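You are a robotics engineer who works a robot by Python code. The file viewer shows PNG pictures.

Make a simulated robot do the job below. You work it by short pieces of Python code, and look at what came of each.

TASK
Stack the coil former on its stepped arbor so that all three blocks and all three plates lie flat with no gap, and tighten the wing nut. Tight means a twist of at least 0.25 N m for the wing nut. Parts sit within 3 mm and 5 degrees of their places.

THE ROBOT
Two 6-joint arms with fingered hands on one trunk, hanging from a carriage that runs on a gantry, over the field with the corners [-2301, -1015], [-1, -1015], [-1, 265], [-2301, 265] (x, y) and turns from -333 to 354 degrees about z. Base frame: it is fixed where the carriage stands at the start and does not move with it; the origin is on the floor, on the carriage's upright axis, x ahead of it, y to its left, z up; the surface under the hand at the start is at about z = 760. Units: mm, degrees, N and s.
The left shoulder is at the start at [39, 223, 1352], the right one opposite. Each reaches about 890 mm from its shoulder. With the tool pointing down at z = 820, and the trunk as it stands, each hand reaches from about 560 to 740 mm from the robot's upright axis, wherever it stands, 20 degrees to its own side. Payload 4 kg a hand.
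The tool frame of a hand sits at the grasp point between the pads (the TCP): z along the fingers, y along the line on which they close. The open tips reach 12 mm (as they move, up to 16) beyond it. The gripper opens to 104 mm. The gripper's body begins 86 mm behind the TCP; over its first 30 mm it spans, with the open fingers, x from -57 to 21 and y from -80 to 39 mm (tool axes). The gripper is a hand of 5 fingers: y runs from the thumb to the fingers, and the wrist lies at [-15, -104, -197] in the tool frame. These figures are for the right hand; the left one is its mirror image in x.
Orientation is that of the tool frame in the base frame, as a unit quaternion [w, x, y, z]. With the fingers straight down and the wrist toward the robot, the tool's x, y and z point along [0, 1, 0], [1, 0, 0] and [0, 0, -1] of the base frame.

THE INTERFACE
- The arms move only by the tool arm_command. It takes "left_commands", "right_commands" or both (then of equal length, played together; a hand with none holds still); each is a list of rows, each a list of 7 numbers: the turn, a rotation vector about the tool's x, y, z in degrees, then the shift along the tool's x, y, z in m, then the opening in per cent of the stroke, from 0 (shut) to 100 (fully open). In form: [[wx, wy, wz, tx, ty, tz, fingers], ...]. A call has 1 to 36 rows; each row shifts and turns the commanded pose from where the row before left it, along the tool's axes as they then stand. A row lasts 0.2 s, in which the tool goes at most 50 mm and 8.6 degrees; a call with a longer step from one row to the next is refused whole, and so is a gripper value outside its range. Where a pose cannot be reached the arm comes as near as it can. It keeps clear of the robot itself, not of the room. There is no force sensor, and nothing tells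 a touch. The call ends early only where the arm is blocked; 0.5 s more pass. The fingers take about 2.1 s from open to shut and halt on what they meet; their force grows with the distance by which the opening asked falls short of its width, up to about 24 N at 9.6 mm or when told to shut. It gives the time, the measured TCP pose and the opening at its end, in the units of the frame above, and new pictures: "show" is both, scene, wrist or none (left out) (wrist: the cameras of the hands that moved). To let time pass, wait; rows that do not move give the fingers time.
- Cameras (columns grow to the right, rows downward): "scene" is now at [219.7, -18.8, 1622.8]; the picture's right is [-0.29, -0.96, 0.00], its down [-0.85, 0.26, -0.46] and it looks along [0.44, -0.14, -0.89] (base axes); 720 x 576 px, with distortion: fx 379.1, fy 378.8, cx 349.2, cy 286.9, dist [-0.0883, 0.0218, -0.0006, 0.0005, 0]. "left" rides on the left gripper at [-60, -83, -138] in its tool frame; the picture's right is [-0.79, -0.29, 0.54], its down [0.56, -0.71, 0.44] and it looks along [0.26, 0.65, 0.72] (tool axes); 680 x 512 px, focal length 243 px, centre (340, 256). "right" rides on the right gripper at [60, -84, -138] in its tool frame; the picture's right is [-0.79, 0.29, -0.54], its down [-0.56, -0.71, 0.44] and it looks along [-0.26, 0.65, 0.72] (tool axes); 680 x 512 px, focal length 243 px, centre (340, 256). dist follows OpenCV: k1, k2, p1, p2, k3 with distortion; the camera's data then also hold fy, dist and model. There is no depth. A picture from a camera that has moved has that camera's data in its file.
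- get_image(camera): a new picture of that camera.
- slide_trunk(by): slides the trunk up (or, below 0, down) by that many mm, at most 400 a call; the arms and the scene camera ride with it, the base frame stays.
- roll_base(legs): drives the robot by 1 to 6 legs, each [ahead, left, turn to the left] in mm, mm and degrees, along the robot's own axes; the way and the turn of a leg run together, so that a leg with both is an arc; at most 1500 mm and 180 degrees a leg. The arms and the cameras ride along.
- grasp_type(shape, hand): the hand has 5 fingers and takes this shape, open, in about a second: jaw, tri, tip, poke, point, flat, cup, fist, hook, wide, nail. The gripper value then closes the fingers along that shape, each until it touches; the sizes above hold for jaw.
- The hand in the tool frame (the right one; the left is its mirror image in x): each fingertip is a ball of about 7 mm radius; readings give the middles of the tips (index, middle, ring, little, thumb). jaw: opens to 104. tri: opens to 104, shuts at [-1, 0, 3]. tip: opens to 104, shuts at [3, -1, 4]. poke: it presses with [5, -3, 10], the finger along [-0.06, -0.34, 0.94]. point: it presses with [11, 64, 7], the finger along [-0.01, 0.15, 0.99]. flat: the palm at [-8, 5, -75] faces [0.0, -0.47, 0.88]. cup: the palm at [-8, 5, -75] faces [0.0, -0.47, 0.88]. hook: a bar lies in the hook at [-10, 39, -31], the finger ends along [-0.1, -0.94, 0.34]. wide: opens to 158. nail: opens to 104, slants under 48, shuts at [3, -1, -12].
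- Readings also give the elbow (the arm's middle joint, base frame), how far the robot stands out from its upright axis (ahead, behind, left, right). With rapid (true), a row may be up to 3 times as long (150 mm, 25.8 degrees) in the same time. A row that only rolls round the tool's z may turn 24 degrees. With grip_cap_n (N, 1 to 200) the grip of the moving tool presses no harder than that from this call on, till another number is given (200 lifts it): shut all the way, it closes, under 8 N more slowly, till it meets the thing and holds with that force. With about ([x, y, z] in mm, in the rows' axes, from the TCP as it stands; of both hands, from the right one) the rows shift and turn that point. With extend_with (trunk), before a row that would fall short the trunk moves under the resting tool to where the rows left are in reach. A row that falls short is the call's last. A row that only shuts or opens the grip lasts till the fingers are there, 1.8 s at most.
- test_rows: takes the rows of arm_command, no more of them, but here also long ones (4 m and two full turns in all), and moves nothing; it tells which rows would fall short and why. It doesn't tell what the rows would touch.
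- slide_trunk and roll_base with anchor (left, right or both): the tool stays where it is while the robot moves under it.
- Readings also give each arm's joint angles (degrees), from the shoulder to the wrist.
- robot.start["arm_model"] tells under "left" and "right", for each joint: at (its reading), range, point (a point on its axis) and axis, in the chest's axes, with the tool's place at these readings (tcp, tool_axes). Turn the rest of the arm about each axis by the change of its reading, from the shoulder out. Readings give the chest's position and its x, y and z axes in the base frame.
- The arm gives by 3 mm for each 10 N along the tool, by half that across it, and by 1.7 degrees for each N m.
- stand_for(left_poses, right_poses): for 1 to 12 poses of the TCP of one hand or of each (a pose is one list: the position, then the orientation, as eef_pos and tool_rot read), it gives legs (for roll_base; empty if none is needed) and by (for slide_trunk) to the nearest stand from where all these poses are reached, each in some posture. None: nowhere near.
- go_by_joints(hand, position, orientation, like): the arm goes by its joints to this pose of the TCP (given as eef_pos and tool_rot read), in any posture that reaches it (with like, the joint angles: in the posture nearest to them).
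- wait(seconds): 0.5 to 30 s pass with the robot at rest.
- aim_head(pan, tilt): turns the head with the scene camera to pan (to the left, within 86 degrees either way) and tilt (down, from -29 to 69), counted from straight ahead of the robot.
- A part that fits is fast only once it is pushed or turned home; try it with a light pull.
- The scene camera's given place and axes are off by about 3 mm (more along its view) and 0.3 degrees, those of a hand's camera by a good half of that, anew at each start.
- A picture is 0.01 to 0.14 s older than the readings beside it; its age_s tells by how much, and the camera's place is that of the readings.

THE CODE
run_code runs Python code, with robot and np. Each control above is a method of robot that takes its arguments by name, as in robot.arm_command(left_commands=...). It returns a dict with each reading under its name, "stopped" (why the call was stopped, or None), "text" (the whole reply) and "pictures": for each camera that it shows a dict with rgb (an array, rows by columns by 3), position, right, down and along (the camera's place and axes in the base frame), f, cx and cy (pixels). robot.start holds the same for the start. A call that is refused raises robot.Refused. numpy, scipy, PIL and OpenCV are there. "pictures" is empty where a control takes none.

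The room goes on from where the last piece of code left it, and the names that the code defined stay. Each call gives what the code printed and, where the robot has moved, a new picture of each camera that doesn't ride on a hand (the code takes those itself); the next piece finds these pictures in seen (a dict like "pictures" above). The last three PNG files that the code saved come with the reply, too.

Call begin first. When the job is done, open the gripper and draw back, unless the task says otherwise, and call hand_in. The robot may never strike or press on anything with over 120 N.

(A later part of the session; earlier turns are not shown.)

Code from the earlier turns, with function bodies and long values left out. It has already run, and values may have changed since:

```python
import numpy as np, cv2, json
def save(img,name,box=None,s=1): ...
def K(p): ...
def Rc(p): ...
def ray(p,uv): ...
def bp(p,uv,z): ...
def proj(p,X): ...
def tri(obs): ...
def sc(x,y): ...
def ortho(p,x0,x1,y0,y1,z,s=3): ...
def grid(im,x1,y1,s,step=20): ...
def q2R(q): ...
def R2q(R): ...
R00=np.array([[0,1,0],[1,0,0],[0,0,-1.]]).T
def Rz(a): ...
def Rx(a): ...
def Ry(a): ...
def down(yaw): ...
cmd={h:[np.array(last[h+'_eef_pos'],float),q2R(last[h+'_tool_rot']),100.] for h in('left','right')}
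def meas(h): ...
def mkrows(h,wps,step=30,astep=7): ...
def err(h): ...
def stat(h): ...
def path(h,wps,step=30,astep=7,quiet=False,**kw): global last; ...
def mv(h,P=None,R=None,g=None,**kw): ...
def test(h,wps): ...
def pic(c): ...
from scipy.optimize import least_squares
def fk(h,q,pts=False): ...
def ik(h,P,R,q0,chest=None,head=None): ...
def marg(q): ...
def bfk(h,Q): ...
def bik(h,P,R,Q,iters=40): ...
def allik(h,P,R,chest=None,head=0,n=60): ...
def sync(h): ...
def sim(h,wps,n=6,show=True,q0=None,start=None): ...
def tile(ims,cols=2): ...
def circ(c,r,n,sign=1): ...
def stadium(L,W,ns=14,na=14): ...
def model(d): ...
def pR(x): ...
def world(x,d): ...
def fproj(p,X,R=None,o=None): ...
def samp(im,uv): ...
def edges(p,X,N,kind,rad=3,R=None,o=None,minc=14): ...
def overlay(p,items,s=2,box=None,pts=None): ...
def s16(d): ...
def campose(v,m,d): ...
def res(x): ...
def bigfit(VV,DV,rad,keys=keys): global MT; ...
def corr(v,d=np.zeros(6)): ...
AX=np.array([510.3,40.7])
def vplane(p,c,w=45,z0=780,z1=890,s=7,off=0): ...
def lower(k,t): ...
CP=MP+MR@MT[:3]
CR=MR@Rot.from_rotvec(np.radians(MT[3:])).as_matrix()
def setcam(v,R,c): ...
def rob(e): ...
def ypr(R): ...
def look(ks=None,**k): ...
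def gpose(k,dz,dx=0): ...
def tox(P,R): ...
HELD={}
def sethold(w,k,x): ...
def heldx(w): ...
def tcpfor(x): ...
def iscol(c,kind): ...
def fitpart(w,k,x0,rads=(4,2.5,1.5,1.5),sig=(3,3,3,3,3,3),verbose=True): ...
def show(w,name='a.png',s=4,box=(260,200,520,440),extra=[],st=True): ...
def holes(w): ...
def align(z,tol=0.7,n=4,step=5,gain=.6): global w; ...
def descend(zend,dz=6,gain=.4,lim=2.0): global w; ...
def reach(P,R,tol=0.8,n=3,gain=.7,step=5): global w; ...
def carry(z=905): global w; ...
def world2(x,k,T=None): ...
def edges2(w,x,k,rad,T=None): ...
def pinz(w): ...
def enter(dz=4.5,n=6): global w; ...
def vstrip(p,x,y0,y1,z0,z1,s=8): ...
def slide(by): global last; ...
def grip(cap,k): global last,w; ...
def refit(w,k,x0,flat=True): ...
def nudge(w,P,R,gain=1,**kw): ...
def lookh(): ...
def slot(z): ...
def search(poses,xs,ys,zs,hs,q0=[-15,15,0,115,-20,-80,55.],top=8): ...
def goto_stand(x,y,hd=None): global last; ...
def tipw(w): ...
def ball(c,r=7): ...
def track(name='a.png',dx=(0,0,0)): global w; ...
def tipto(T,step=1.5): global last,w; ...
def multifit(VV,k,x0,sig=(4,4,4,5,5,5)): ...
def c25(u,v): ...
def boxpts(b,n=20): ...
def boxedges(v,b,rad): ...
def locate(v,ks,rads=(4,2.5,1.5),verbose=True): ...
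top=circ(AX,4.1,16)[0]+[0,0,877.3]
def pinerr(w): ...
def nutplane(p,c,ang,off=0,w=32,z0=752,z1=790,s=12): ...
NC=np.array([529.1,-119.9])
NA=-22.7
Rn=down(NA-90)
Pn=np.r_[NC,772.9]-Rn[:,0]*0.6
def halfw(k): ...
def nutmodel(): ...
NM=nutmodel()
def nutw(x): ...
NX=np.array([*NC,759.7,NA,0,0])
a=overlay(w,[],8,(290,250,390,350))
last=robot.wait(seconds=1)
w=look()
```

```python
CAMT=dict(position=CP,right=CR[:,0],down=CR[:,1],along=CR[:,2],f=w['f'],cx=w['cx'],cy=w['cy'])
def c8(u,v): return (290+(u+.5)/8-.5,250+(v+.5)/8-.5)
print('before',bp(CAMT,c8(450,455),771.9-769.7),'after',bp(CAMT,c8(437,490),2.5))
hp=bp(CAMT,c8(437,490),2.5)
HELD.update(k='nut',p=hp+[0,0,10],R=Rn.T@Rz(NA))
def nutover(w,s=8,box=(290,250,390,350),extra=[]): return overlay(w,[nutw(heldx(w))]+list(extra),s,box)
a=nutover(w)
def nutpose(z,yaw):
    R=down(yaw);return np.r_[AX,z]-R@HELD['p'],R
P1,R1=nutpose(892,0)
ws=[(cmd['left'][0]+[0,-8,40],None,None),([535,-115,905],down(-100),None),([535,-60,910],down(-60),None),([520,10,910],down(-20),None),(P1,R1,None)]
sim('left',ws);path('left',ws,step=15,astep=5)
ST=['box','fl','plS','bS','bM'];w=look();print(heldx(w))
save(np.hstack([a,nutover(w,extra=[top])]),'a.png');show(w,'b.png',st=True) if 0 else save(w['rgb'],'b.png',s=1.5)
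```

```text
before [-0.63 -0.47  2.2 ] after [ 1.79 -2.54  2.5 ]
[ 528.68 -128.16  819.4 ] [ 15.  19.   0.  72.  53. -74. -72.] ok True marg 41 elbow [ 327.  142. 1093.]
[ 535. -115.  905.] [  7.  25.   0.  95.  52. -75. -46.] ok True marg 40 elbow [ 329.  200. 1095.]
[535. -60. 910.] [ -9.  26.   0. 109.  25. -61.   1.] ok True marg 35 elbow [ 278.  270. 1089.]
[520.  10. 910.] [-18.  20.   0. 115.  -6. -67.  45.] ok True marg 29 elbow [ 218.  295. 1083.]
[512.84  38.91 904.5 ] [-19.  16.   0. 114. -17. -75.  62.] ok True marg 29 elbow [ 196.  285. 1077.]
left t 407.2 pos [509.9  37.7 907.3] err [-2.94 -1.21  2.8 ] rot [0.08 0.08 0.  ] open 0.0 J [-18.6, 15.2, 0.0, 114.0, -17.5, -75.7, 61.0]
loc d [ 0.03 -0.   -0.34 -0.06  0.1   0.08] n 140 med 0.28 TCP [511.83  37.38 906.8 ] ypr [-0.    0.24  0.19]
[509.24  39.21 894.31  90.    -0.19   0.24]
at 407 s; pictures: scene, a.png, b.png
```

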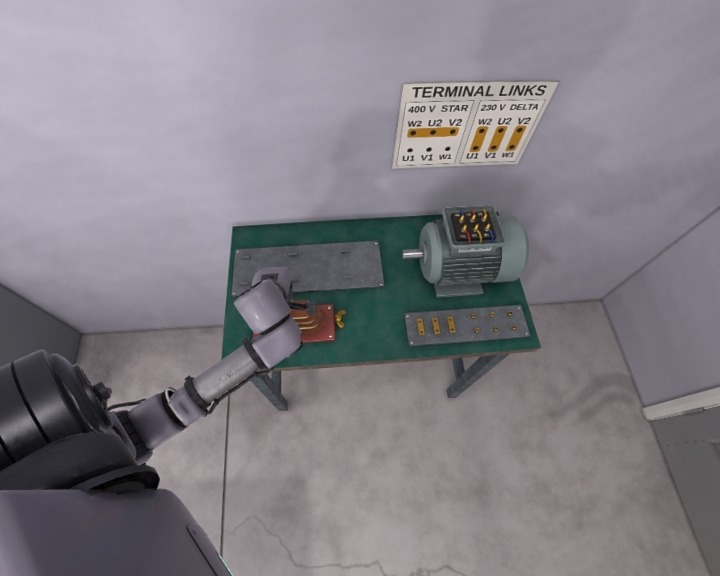

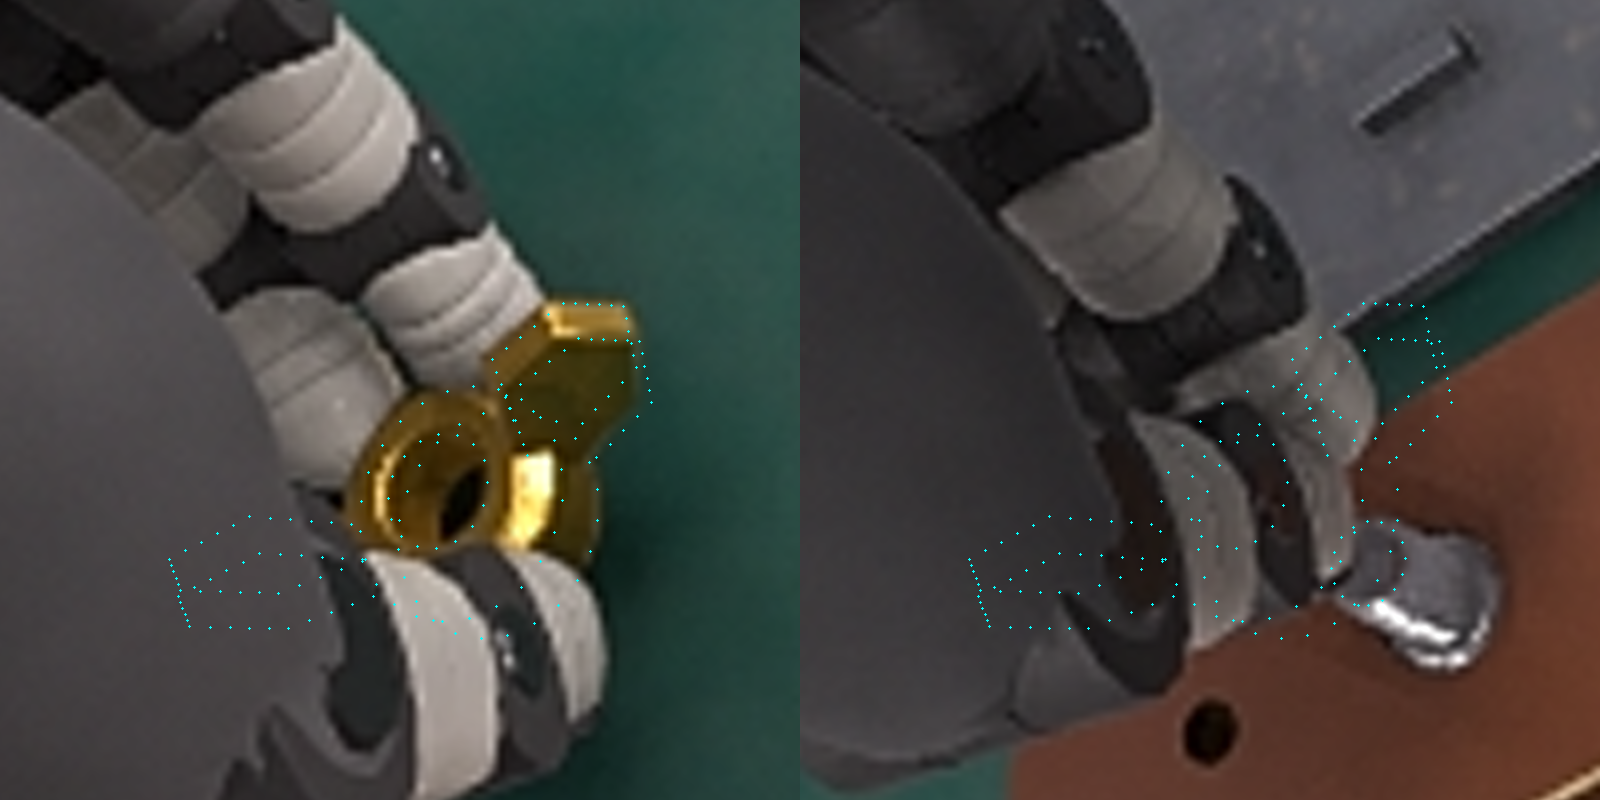

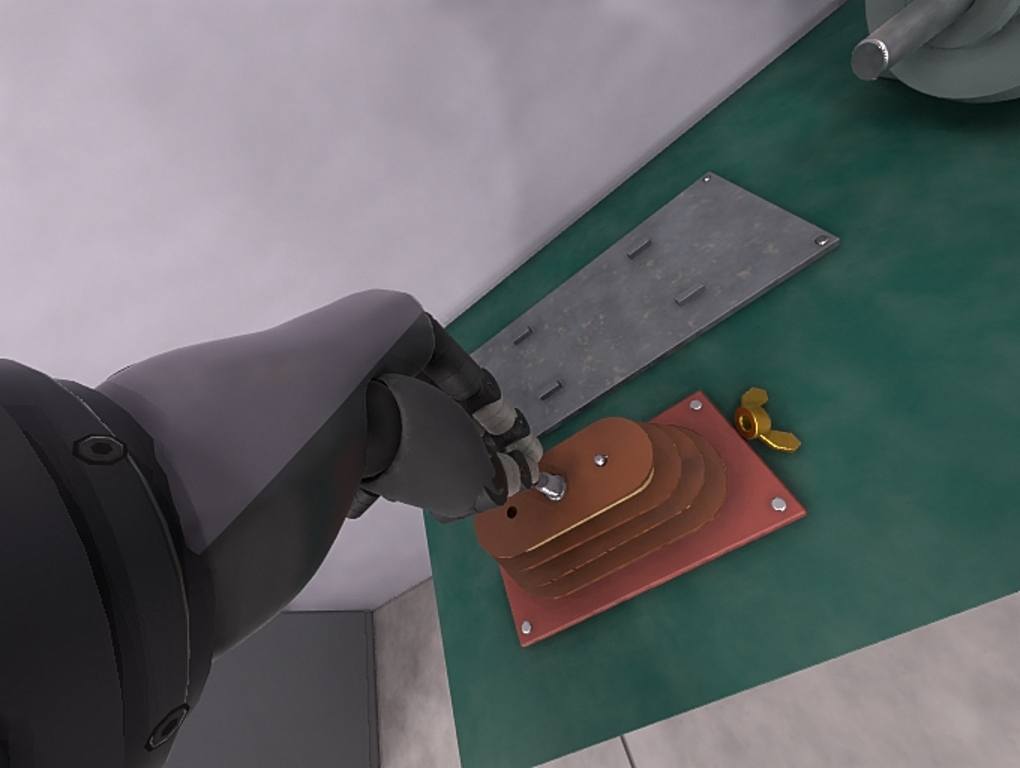

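```python
NV=[w]
mv('left',g=60,grip_cap_n=200,quiet=True)
path('left',[([520,0,915],down(-10),None),([530,-60,905],down(-20),None)],step=25);NV.append(look())
path('left',[([590,-90,880],down(-60),None),([600,-110,830],down(-70),None)],step=25);NV.append(look())
path('left',[([600,-130,850],down(-90),None),([590,-170,815],down(-115),None)],step=25);NV.append(look())
def around(v,X,r=40,s=8,items=[]):
    u=fproj(v,np.array([X],float))[0].astype(int);u=np.clip(u,[r,r],[680-r,512-r]);print('origin',u-r)
    return overlay(v,items,s,(u[0]-r,u[1]-r,u[0]+r,u[1]+r))
save(tile([around(v,[515,-85,768]) for v in NV]),'a.png')
```

```text
left t 409.9 pos [528.9 -61.6 905.9] err [-1.1 -1.6  0.9] rot [0.19 0.13 0.05] open 60.6 J [-5.7, 8.4, 0.0, 105.8, -12.9, -69.7, 36.7]
loc d [ 0.64  0.06  0.7  -0.    0.02  0.01] n 117 med 0.33 TCP [528.59 -61.54 906.7 ] ypr [-19.8    0.29   0.13]
left t 412.8 pos [ 598.4 -109.2  830. ] err [-1.6  0.8  0. ] rot [ 0.19  0.27 -0.08] open 60.6 J [10.2, 20.6, 0.0, 76.4, 37.0, -54.1, -28.4]
loc d [ 0.6   0.78  0.21  0.11 -0.09 -0.  ] n 19 med 0.2 TCP [ 598.32 -108.02  830.81] ypr [-70.05   0.3   -0.06]
left t 414.6 pos [ 587.9 -169.3  814.1] err [-2.1  0.7 -0.9] rot [-0.29  0.3   0.04] open 60.6 J [40.6, 16.9, 0.0, 30.2, 52.8, -69.2, -91.5]
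no edges
origin [475 239]
origin [393 293]
origin [457 301]
origin [501 265]
at 415 s; pictures: scene, a.png
```

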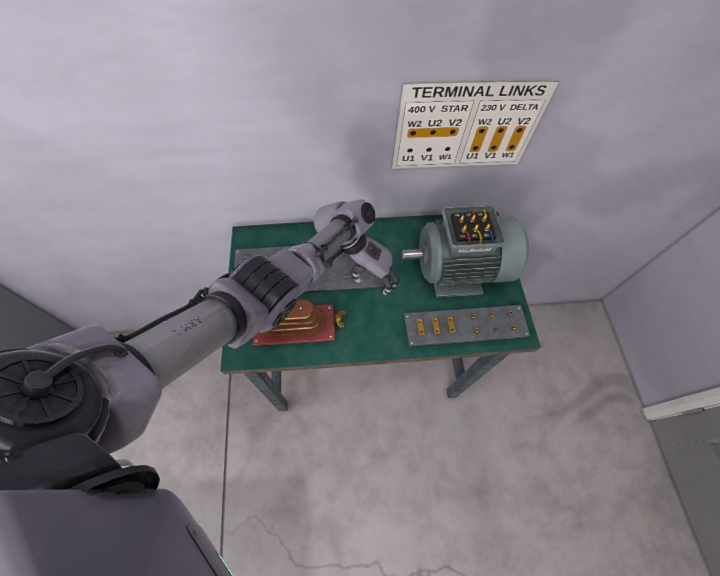

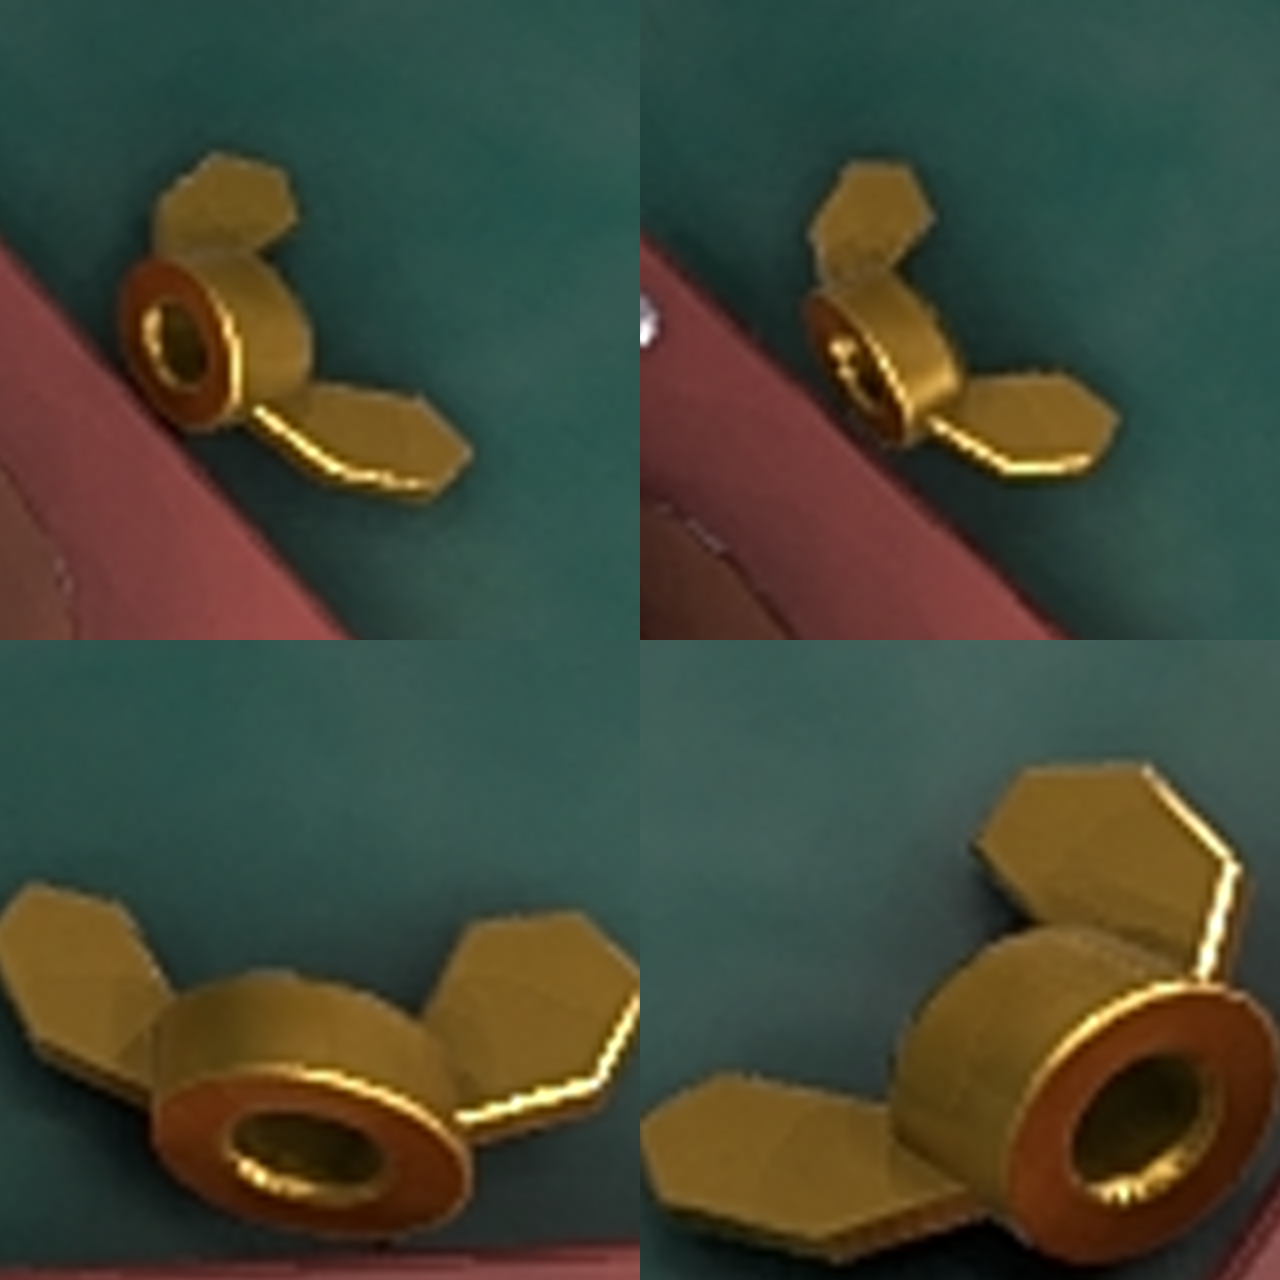

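```python
org=[(475,239),(393,293),(457,301),(501,265)]
ob=[{'+A':(298,218),'+B':(283,172),'+C':(220,154),'+D':(160,205),'-A':(420,400),'-B':(472,455),'-C':(430,497),'-D':(345,478),'H':(178,340)},
{'+A':(293,218),'+B':(270,165),'+C':(208,163),'+D':(172,232),'-A':(425,373),'-B':(478,420),'-C':(450,465),'-D':(370,468),'H':(215,368)},
{'+A':(120,265),'+B':(35,243),'+D':(35,400),'-A':(478,278),'-B':(580,272),'-D':(598,440),'H':(310,515)},
{'+A':(90,432),'+C':(20,555),'+D':(200,590),'-A':(337,205),'-B':(390,128),'-C':(505,125),'-D':(595,222),'H':(505,485)}]
def f(z):
    x=z[:6];pr=z[6:14].reshape(4,2);D=z[14:].reshape(4,3);R=pR(x);r=[(pr-[[13,20],[21,21.3],[24,16],[20,6.5]]).ravel()/1.5,D.ravel()/.6]
    for i,o in enumerate(ob):
        for k,u in o.items():
            L=np.zeros(3) if k=='H' else np.array([(1 if k[0]=='+' else -1)*pr['ABCD'.index(k[1]),0],1.8,pr['ABCD'.index(k[1]),1]])
            r.append((fproj(NV[i],(R@L+x[:3]+D[i])[None])[0]-(np.array(org[i])+(np.array(u)+.5)/8-.5))/.5)
    return np.concatenate(r)
s=least_squares(f,np.r_[517,-72,770,-8,0,112,13,20,21,21.3,24,16,20,6.5,np.zeros(12)],loss='soft_l1')
NX=s.x[:6];print(NX,s.x[6:14],np.std(s.fun[20:])*.5);print(pR(NX))
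X=nutw(NX);print(X.min(0),X.max(0))
save(tile([around(v,NX[:3]+pR(NX)[:,2]*10,48,6,[X]) for v in NV]),'a.png')
```

```text
[520.33 -70.85 770.89 -10.9   -0.95 116.59] [13.19 21.8  20.72 23.64 24.46 17.41 19.57  7.51] 0.5395516376305318
[[ 0.98 -0.1  -0.16]
 [-0.19 -0.44 -0.88]
 [ 0.02  0.89 -0.45]]
[493.99 -94.34 758.59] [541.48 -65.89 780.27]
origin [459 232]
origin [379 286]
origin [445 302]
origin [499 268]
at 415 s; pictures: a.png
```

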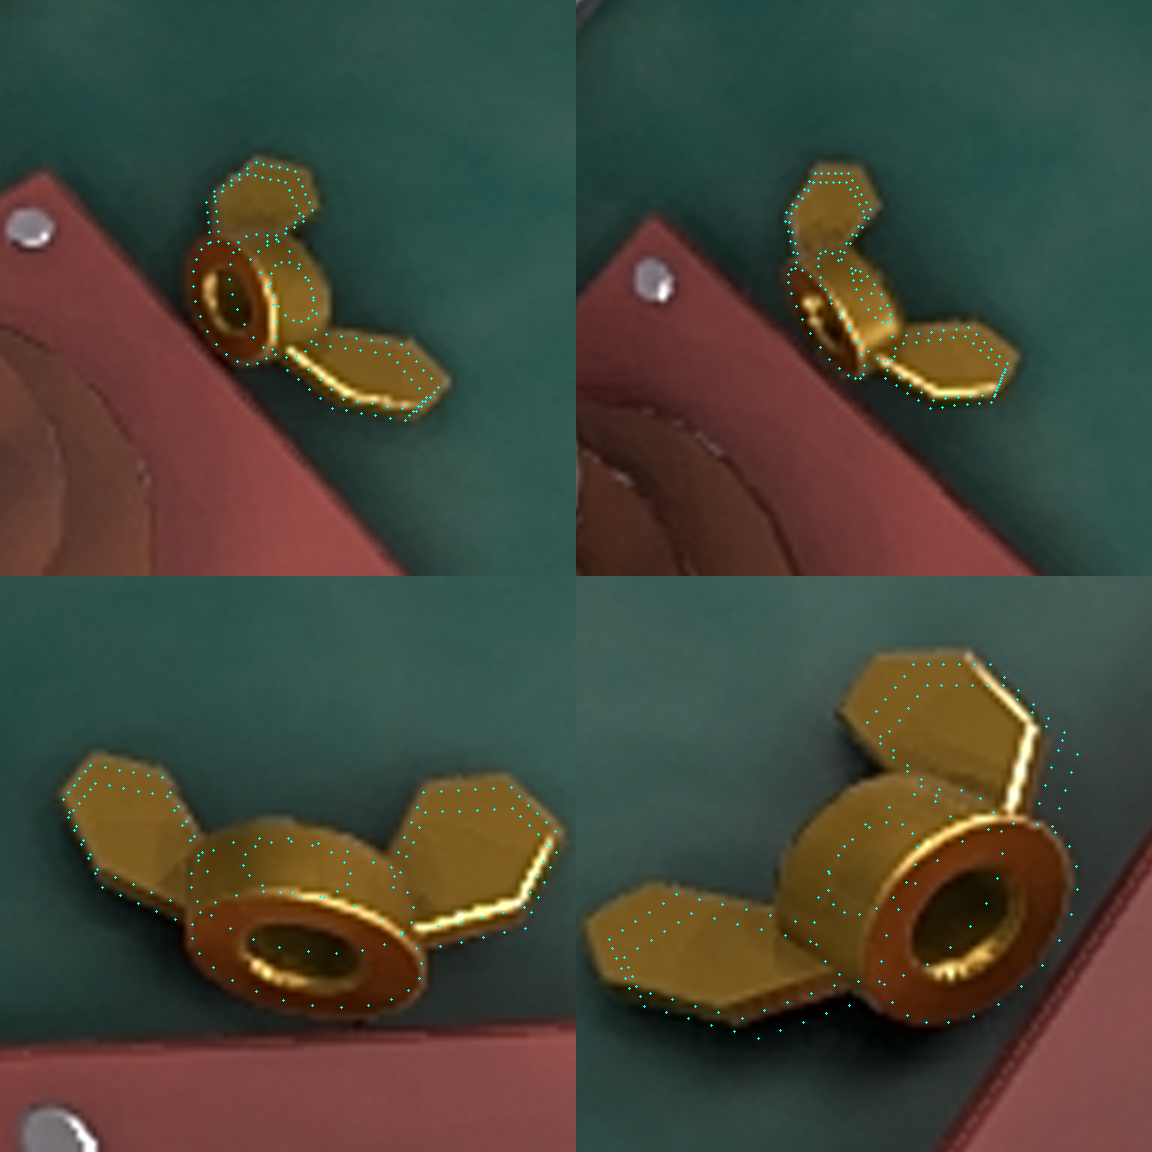

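```python
def nutmodel():
    P=[circ((0,0),5.1,16)[0]+[0,0,11.5],circ((0,0),10.5,24)[0]+[0,0,8],circ((0,0),10.5,24)[0]]
    prof=np.array([[9,11],[13.2,21.6],[20.7,23.3],[24.4,17.3],[19.6,7.4],[10.5,2.5]])
    t=np.linspace(0,1,5,endpoint=False)[:,None];pr=np.vstack([a+(b-a)*t for a,b in zip(prof[:-1],prof[1:])])
    for s in(1,-1):
        for y in(1.8,-1.8):P.append(np.c_[s*pr[:,0],0*pr[:,0]+y,pr[:,1]])
    return np.vstack(P)
NM=nutmodel()
path('left',[([590,-150,860],down(-100),None),([560,-130,900],down(-60),None),([520,-130,900],down(-20),None)],step=25)
last=robot.grasp_type(shape='tip',hand='left');cmd['left'][2]=100
TT={}
for g in(62,54,46,30,14,3):
    mv('left',g=g,quiet=True);last=robot.wait(seconds=.5);TT[g]=np.array(last['left_fingertips']);print(g,last['left_opening'],TT[g][0],TT[g][4],TT[g][1])
mv('left',g=60,quiet=True)
def rolled(yaw,roll): return Rz(yaw)@Rx(roll)@R00   # roll>0: the hand leans to -y (at yaw 0)
pp=[([518,-100,860],rolled(-11,20)),([518,-84,770],rolled(-11,45)),([510,-160,790],rolled(-11,10)),([510,-160,780],rolled(-11,-32))]
search(pp,(0,-50,-100,-150),range(-300,151,50),(1200,1250,1300,1350,1400),range(-80,-9,10),q0=[-10,20,0,105,-10,-70,50.])
```

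```text
left t 418.1 pos [ 519.9 -130.1  900.6] err [-0.1 -0.1  0.6] rot [-0.19 -0.13  0.37] open 60.6 J [2.4, -1.3, 0.0, 96.7, -21.7, -67.7, 34.9]
62 68.5 [-9.4 39.2  4.3] [  0.2 -40.5   3.3] [ 10.6  -3.8 -47.4]
54 57.1 [-9.2 34.3  4.1] [  0.1 -36.1   3.2] [ 10.6  -3.8 -47.4]
46 48.2 [-8.3 30.2  3.7] [  0.3 -31.1   2.6] [ 10.6  -3.8 -47.4]
30 30.8 [-6.5 21.4  4.2] [  0.  -23.3   2.5] [  9.9  -3.8 -47. ]
14 13.3 [-7.1 12.6  3.9] [ -0.2 -14.9   3. ] [  9.9  -3.8 -47. ]
3 3.1 [-6.9  7.5  3.9] [ 0.3 -9.7  3.3] [  9.9  -3.8 -47. ]
[-150. -300. 1250.  -30.] [35. 37. 43. 33.]
[-150. -250. 1250.  -30.] [33. 31. 35. 38.]
[-150. -300. 1300.  -30.] [44. 36. 41. 31.]
[-150. -250. 1300.  -30.] [40. 30. 34. 34.]
[-150. -150. 1300.  -40.] [37. 30. 33. 29.]
[-150. -150. 1250.  -40.] [28. 30. 34. 34.]
[-150. -300. 1350.  -30.] [45. 30. 38. 28.]
[-100. -250. 1250.  -30.] [30. 28. 32. 35.]
[[  5.  29.   0. 104.  -1. -80.  17.]
 [  6.  14.   0.  79. -39. -63.  16.]
 [  6.  20.   0.  96.  -1. -70.  19.]
 [ -3.  42.   0.  91.  58. -43.  23.]]
at 432 s; pictures: scene
```

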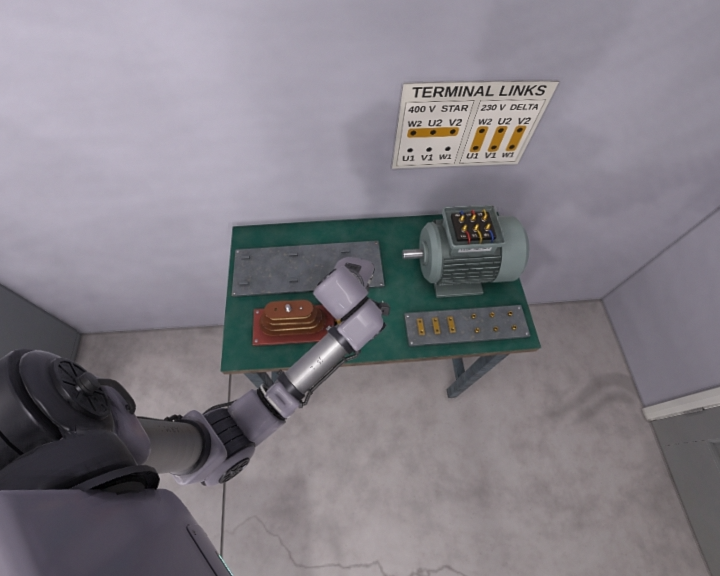

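```python
search(pp,(-100,-150,-200),range(-250,51,50),(1250,1300,1350),[-52],q0=[-10,20,0,105,-10,-70,50.],top=5)
ch=np.array([-180,-50,1300]);C=Rz(-52)
for P,R in pp:
    q=[q for q in allik('left',P,R,ch,-52) if q[5]<0 and abs(q[4])<90][0];pts=fk('left',q,1)[2]@C.T+ch
    ax=C@bfk('left',q[None])[2][0,4]
    print(q.round(),'elbow',pts[3].round(),'wrist',pts[5].round(),'J5 end',(pts[5]+62*ax).round(),'cam',(P+R@CP).round())
```

```text
[-200.    0. 1250.  -52.] [29. 29. 36. 34.]
[-150.    0. 1300.  -52.] [32. 28. 31. 29.]
[-200.  -50. 1250.  -52.] [28. 37. 41. 30.]
[-100.  -50. 1300.  -52.] [28. 28. 31. 26.]
[-150.  -50. 1300.  -52.] [31. 32. 36. 25.]
[[ 21.  18.   0.  85. -19. -86.  29.]
 [ 25.   9.   0.  54. -48. -75.  34.]
 [ 22.  13.   0.  74. -18. -72.  37.]
 [  6.  29.   0.  85.  25. -44.  51.]]
[  9.  22.   0.  90. -16. -82.  34.] elbow [171.  69. 989.] wrist [ 405. -132. 1050.] J5 end [ 370. -168. 1013.] cam [ 416. -186.  969.]
[ 17.  11.   0.  56. -47. -71.  38.] elbow [151.  -2. 985.] wrist [ 391. -191.  920.] J5 end [ 357. -202.  869.] cam [ 409. -206.  825.]
[ 12.  15.   0.  77. -16. -67.  41.] elbow [154.  32. 982.] wrist [ 404. -159.  987.] J5 end [ 364. -194.  955.] cam [ 412. -226.  915.]
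[ -2.  31.   0.  84.  28. -35.  50.] elbow [ 171.  151. 1004.] wrist [430. -25. 939.] J5 end [383. -66. 936.] cam [ 432. -122.  929.]
at 432 s; pictures: none, as the robot has not moved
```

```python
mv('left',[560,-80,990],down(-20),step=25)
goto_stand(-160,-20);slide(-100)
# pinch frame: origin between the tips, a = thumb->index
def pinchframe(I,T):
    a=(I-T)/np.linalg.norm(I-T);z=np.array([0,0,1.]);z=z-a*(a@z);z/=np.linalg.norm(z)
    return (I+T)/2,np.c_[np.cross(a,z),a,z]
PC,PF=pinchframe(TT[46][0],TT[46][4]);print(PC,PF)
def ppose(c,yaw,roll):
    R=rolled(yaw,roll)@PF.T;return np.array(c,float)-R@PC,R
RN=pR(NX);CW=NX[:3]+RN@[0,0,15.5];print(CW)
G0=np.r_[CW[:2],767.6];yawN=NX[3]
ws=[ppose(G0+[0,-40,110],yawN,20)+(None,),ppose(G0+[0,-15,45],yawN,45)+(None,)]
sim('left',ws+[ppose(G0,yawN,45)+(None,)]);path('left',ws,step=20,astep=5)
w=look();save(overlay(w,[nutw(NX)],2),'a.png')
```

```text
left t 433.3 pos [558.4 -80.3 990.9] err [-1.6 -0.3  0.9] rot [-0.1   0.35  0.05] open 64.1 J [3.2, 12.4, 0.0, 112.0, -7.7, -84.2, 33.8]
None [-162.5, -22.8, -52.3] [-168.8, -23.6, 1399.0]
None [-165.7, -22.3, 1301.6] [424.4, -164.1, 889.4] [ 421.5 -167.   889.4]
[-4.   -0.45  3.15] [[ 0.99 -0.14  0.  ]
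 [ 0.14  0.99 -0.02]
 [-0.    0.02  1.  ]]
[517.82 -84.48 763.95]
[ 518.17 -121.8   881.93] [ 16.  13.   0.  86. -29. -86.  39.] ok True marg 29 elbow [170.  34. 987.]
[517.77 -98.84 817.67] [ 20.   7.   0.  59. -55. -79.  42.] ok True marg 30 elbow [156.  -5. 990.]
[517.77 -83.84 772.67] [ 19.   8.   0.  51. -56. -73.  50.] ok True marg 30 elbow [157.  -0. 989.]
left t 438.9 pos [518.  -99.7 818.4] err [ 0.23 -0.86  0.73] rot [ 0.02 -0.32 -0.04] open 64.1 J [19.5, 7.0, 0.0, 59.6, -54.9, -78.7, 42.5]
loc d [-0.35  0.11 -0.36 -0.01  0.02  0.02] n 134 med 0.25 TCP [519.26 -99.64 817.72] ypr [-5.86 -6.55 44.61]
at 439 s; pictures: scene, a.png
```

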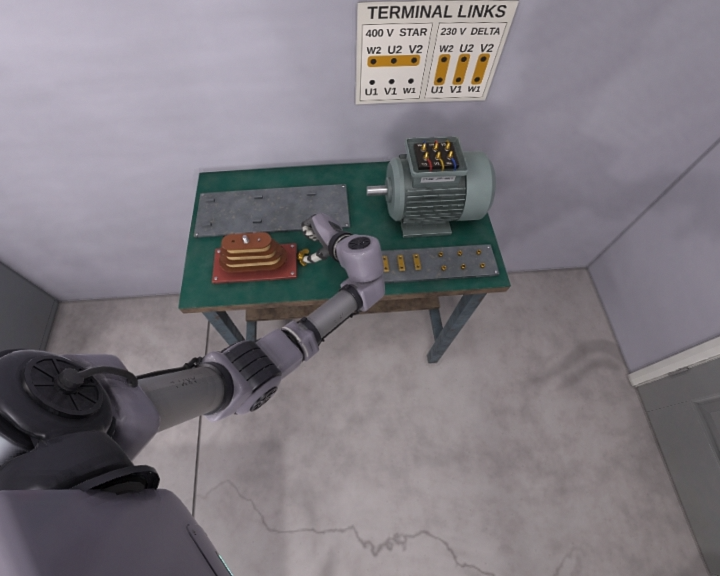

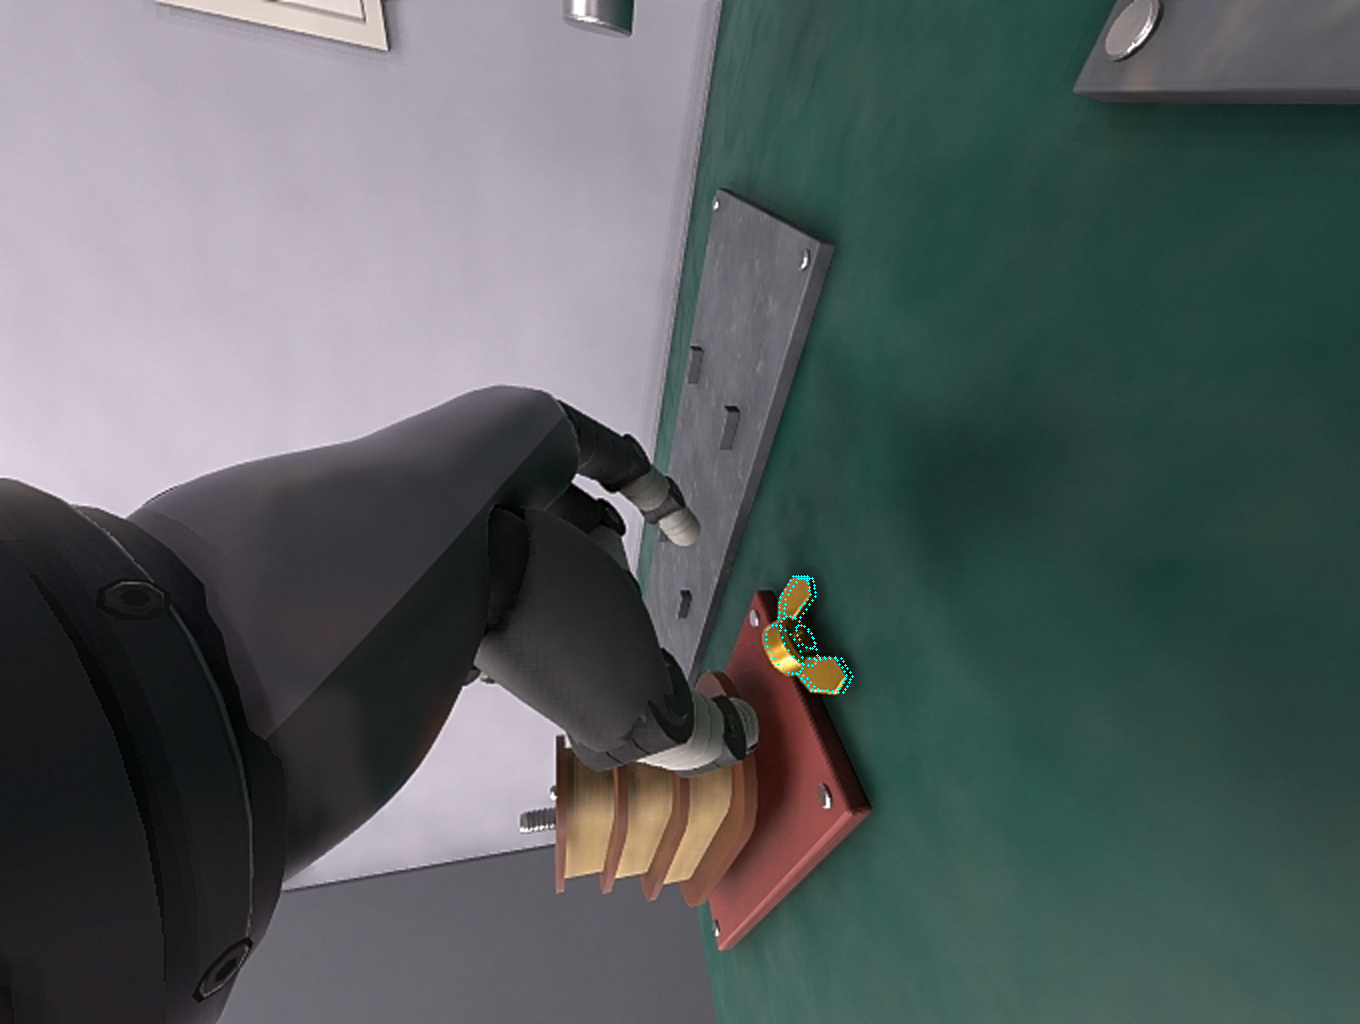

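```python
G0=np.array([517.5,-86.0,767.4]);ST=['box','fl','bS','bM','bL','plS','plM','plL']
def tips(w): return w['P']+np.array(last['left_fingertips'])[[0,4]]@w['R'].T
reach(*ppose(G0+[0,-4,18],yawN,45),n=1,gain=1,step=8);reach(*ppose(G0+[0,0,6],yawN,45),n=2,step=4,tol=1);print(tips(w),cmd['left'][0]-w['P'])
reach(*ppose(G0+[0,0,1],yawN,45),n=1,step=2);print(tips(w),cmd['left'][0]-w['P'])
save(np.hstack([overlay(w,[nutw(NX)]+[ball(t) for t in tips(w)],6,(280,240,410,400)),overlay(w,[],6,(280,240,410,400))]),'a.png')
```

```text
loc d [ 0.52  0.19  0.38 -0.02  0.02 -0.06] n 163 med 0.31 TCP [517.36 -89.16 790.85] ypr [-6.01 -6.42 44.57]
loc d [0.13 0.2  0.13 0.02 0.08 0.01] n 149 med 0.39 TCP [517.34 -87.83 778.71] ypr [-6.03 -6.42 44.53]
loc d [ 0.6   0.09 -0.68 -0.12  0.08 -0.07] n 155 med 0.29 TCP [517.5  -85.3  779.05] ypr [-6.11 -5.89 44.97]
[[555.08 -92.89 773.46]
 [479.48 -79.38 772.52]] [-1.38  1.12 -1.25]
loc d [ 1.08  0.1  -0.62 -0.21  0.11 -0.11] n 155 med 0.38 TCP [517.16 -86.9  774.29] ypr [-6.18 -6.34 44.51]
[[554.76 -94.61 769.04]
 [478.76 -79.56 769.15]] [-1.07  2.69 -2.07]
at 443 s; pictures: scene, a.png
```

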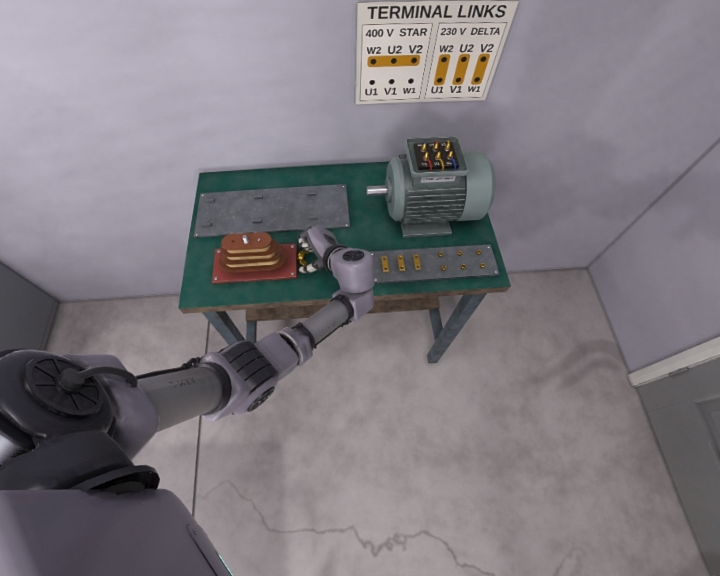

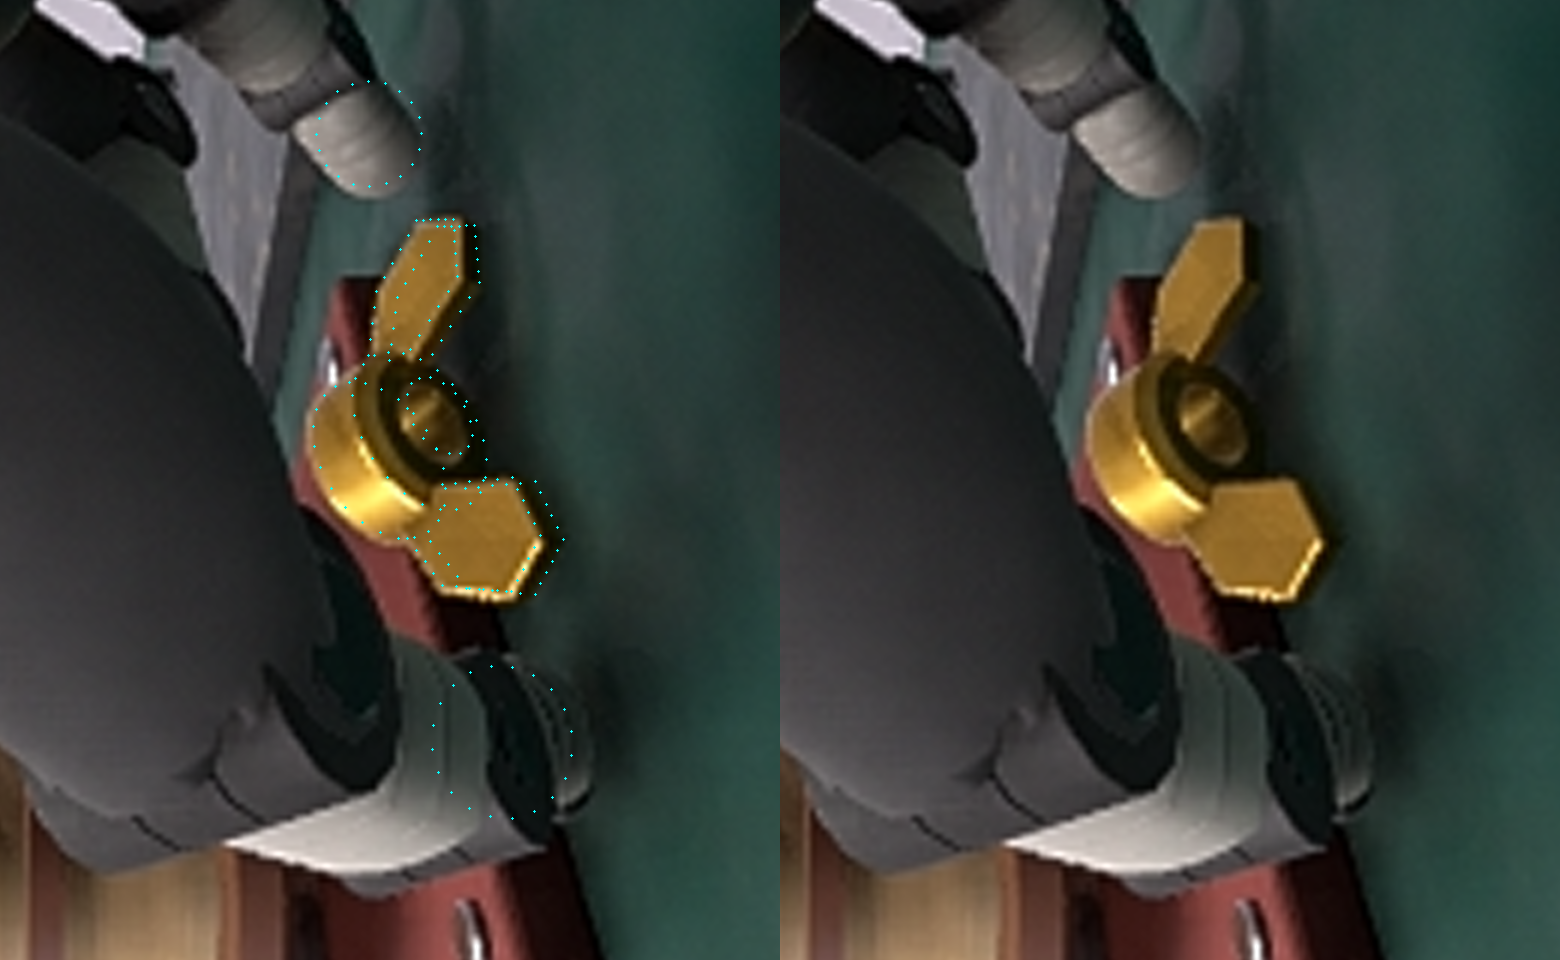

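```python
P=cmd['left'][0]+[0,0,0.3];mv('left',P,quiet=True)
mv('left',g=0,grip_cap_n=6,quiet=True);last=robot.wait(seconds=1.5);w=look();print(last['left_opening'],last['left_fingertips'],tips(w))
a=overlay(w,[],6,(280,240,410,400))
if last['left_opening']>35:
    mv('left',cmd['left'][0]+[0,-3,7],step=2,quiet=True);last=robot.wait(seconds=1);w=look();print(last['left_opening'],tips(w))
save(np.hstack([a,overlay(w,[],6,(280,240,410,400))]),'a.png')
```

```text
loc d [ 1.23  0.09 -1.01 -0.19  0.11 -0.15] n 159 med 0.32 TCP [517.37 -85.03 774.24] ypr [-6.14 -6.28 44.52]
41.3 [[-8.4, 23.8, 4.3], [10.1, -3.6, -59.6], [27.5, -4.3, -65.1], [42.8, -8.4, -69.8], [0.6, -32.2, 2.9]] [[541.54 -90.62 767.94]
 [485.98 -79.18 769.08]]
loc d [ 0.6   0.1  -0.01 -0.07  0.05 -0.05] n 155 med 0.4 TCP [517.99 -89.48 780.55] ypr [-6.05 -6.36 44.6 ]
21.4 [[530.49 -93.21 773.81]
 [496.55 -84.94 777.53]]
at 449 s; pictures: scene, a.png
```

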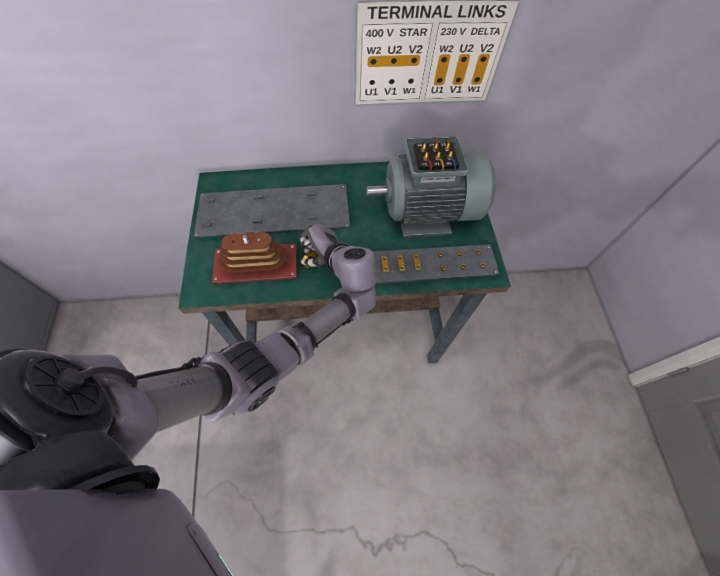

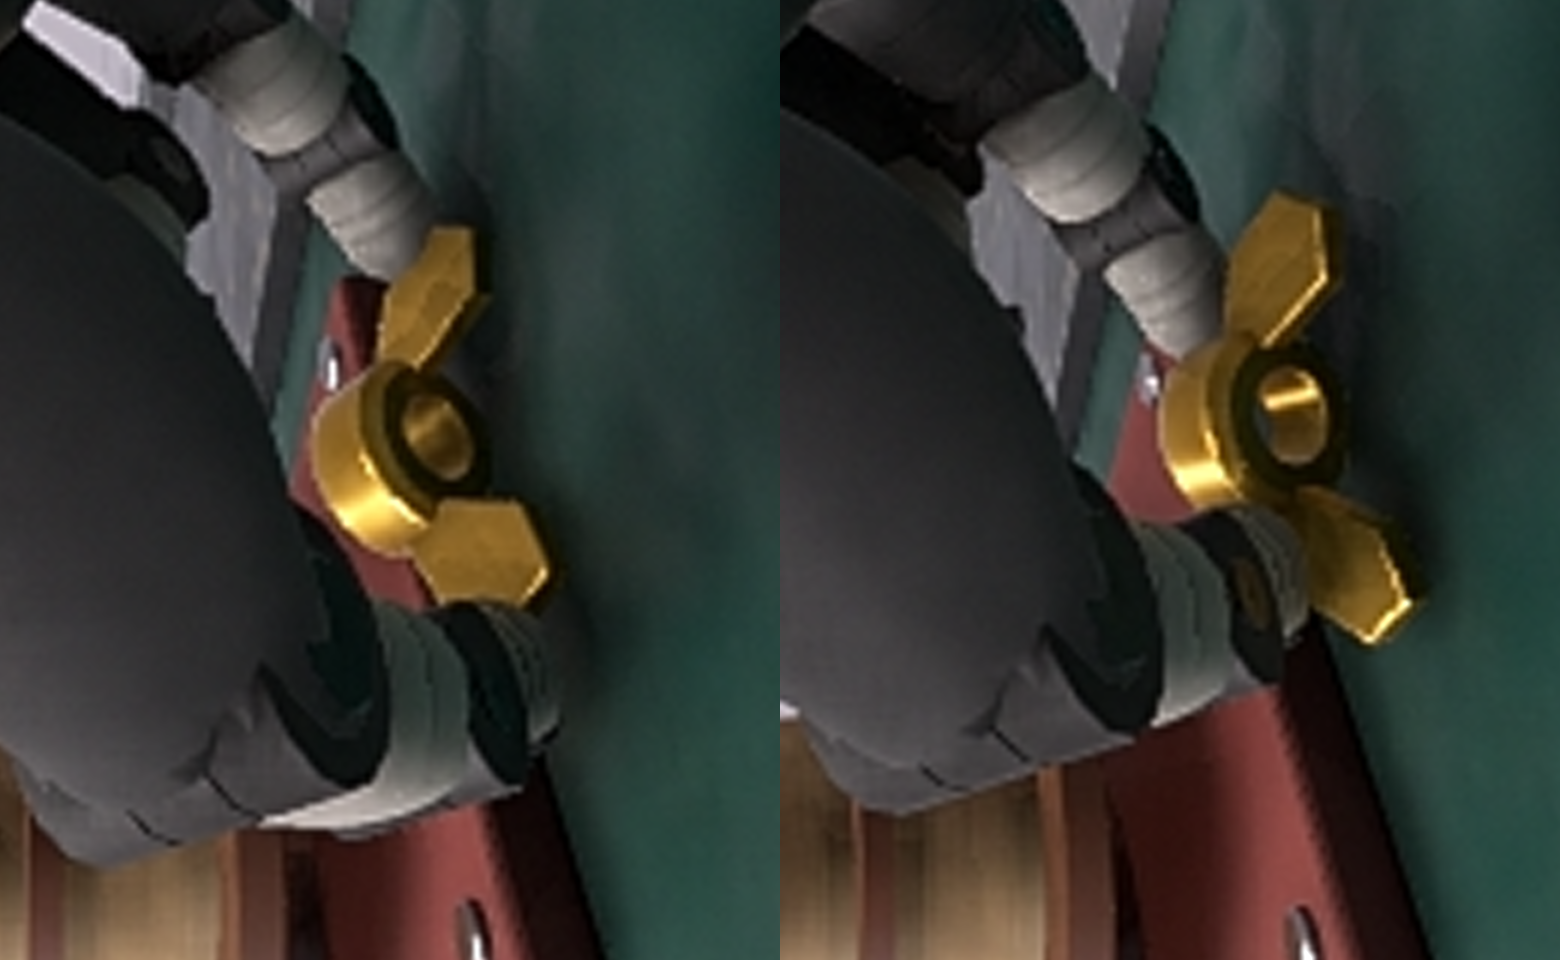

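```python
PR={'A':(13.2,21.6),'B':(20.7,23.3),'C':(24.4,17.3),'D':(19.6,7.4)}
def nutfit(w,o,org,s,x0,side=1,sig=(6,6,6,25,25,25)):
    def f(x):
        R=pR(x);r=[(x-x0)/np.array(sig)]
        for k,u in o.items():
            L=np.zeros(3) if k=='H' else np.array([0,0,11.5]) if k=='T' else np.array([(1 if k[0]=='+' else -1)*PR[k[1]][0],1.8*side,PR[k[1]][1]])
            r.append((fproj(w,(R@L+x[:3])[None])[0]-(np.array(org)+(np.array(u)+.5)/s-.5))/.6)
        return np.concatenate(r)
    r=least_squares(f,x0,loss='soft_l1');print(r.x,'axis',pR(r.x)[:,2],'rms',np.std(r.fun[6:])*.6,'low',nutw(r.x)[:,2].min());return r.x
x=nutfit(w,{'T':(513,418),'+A':(547,270),'+B':(540,212),'+C':(498,193),'+D':(447,265),'-A':(598,528),'-B':(632,603),'-C':(595,642),'-D':(535,595)},(280,240),6,NX+[0,-10,3,0,0,-15])
a=overlay(w,[nutw(x)],6,(280,240,410,400))
mv('left',cmd['left'][0]+[-2,-20,1],step=3,quiet=True);last=robot.wait(seconds=.5);w=look();print(last['left_opening'],tips(w))
save(np.hstack([a,overlay(w,[],6,(280,240,410,400))]),'a.png')
```

```text
[516.13 -84.01 771.18 -32.58  -6.31 113.69] axis [-0.46 -0.8  -0.4 ] rms 0.8791897382438539 low 757.9642250750918
loc d [ 0.    0.17 -0.82 -0.17  0.11  0.  ] n 163 med 0.38 TCP [ 515.3  -108.3   782.14] ypr [-5.95 -6.38 44.54]
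18.6 [[ 526.47 -111.79  776.76]
 [ 496.08 -103.61  778.36]]
at 451 s; pictures: scene, a.png
```

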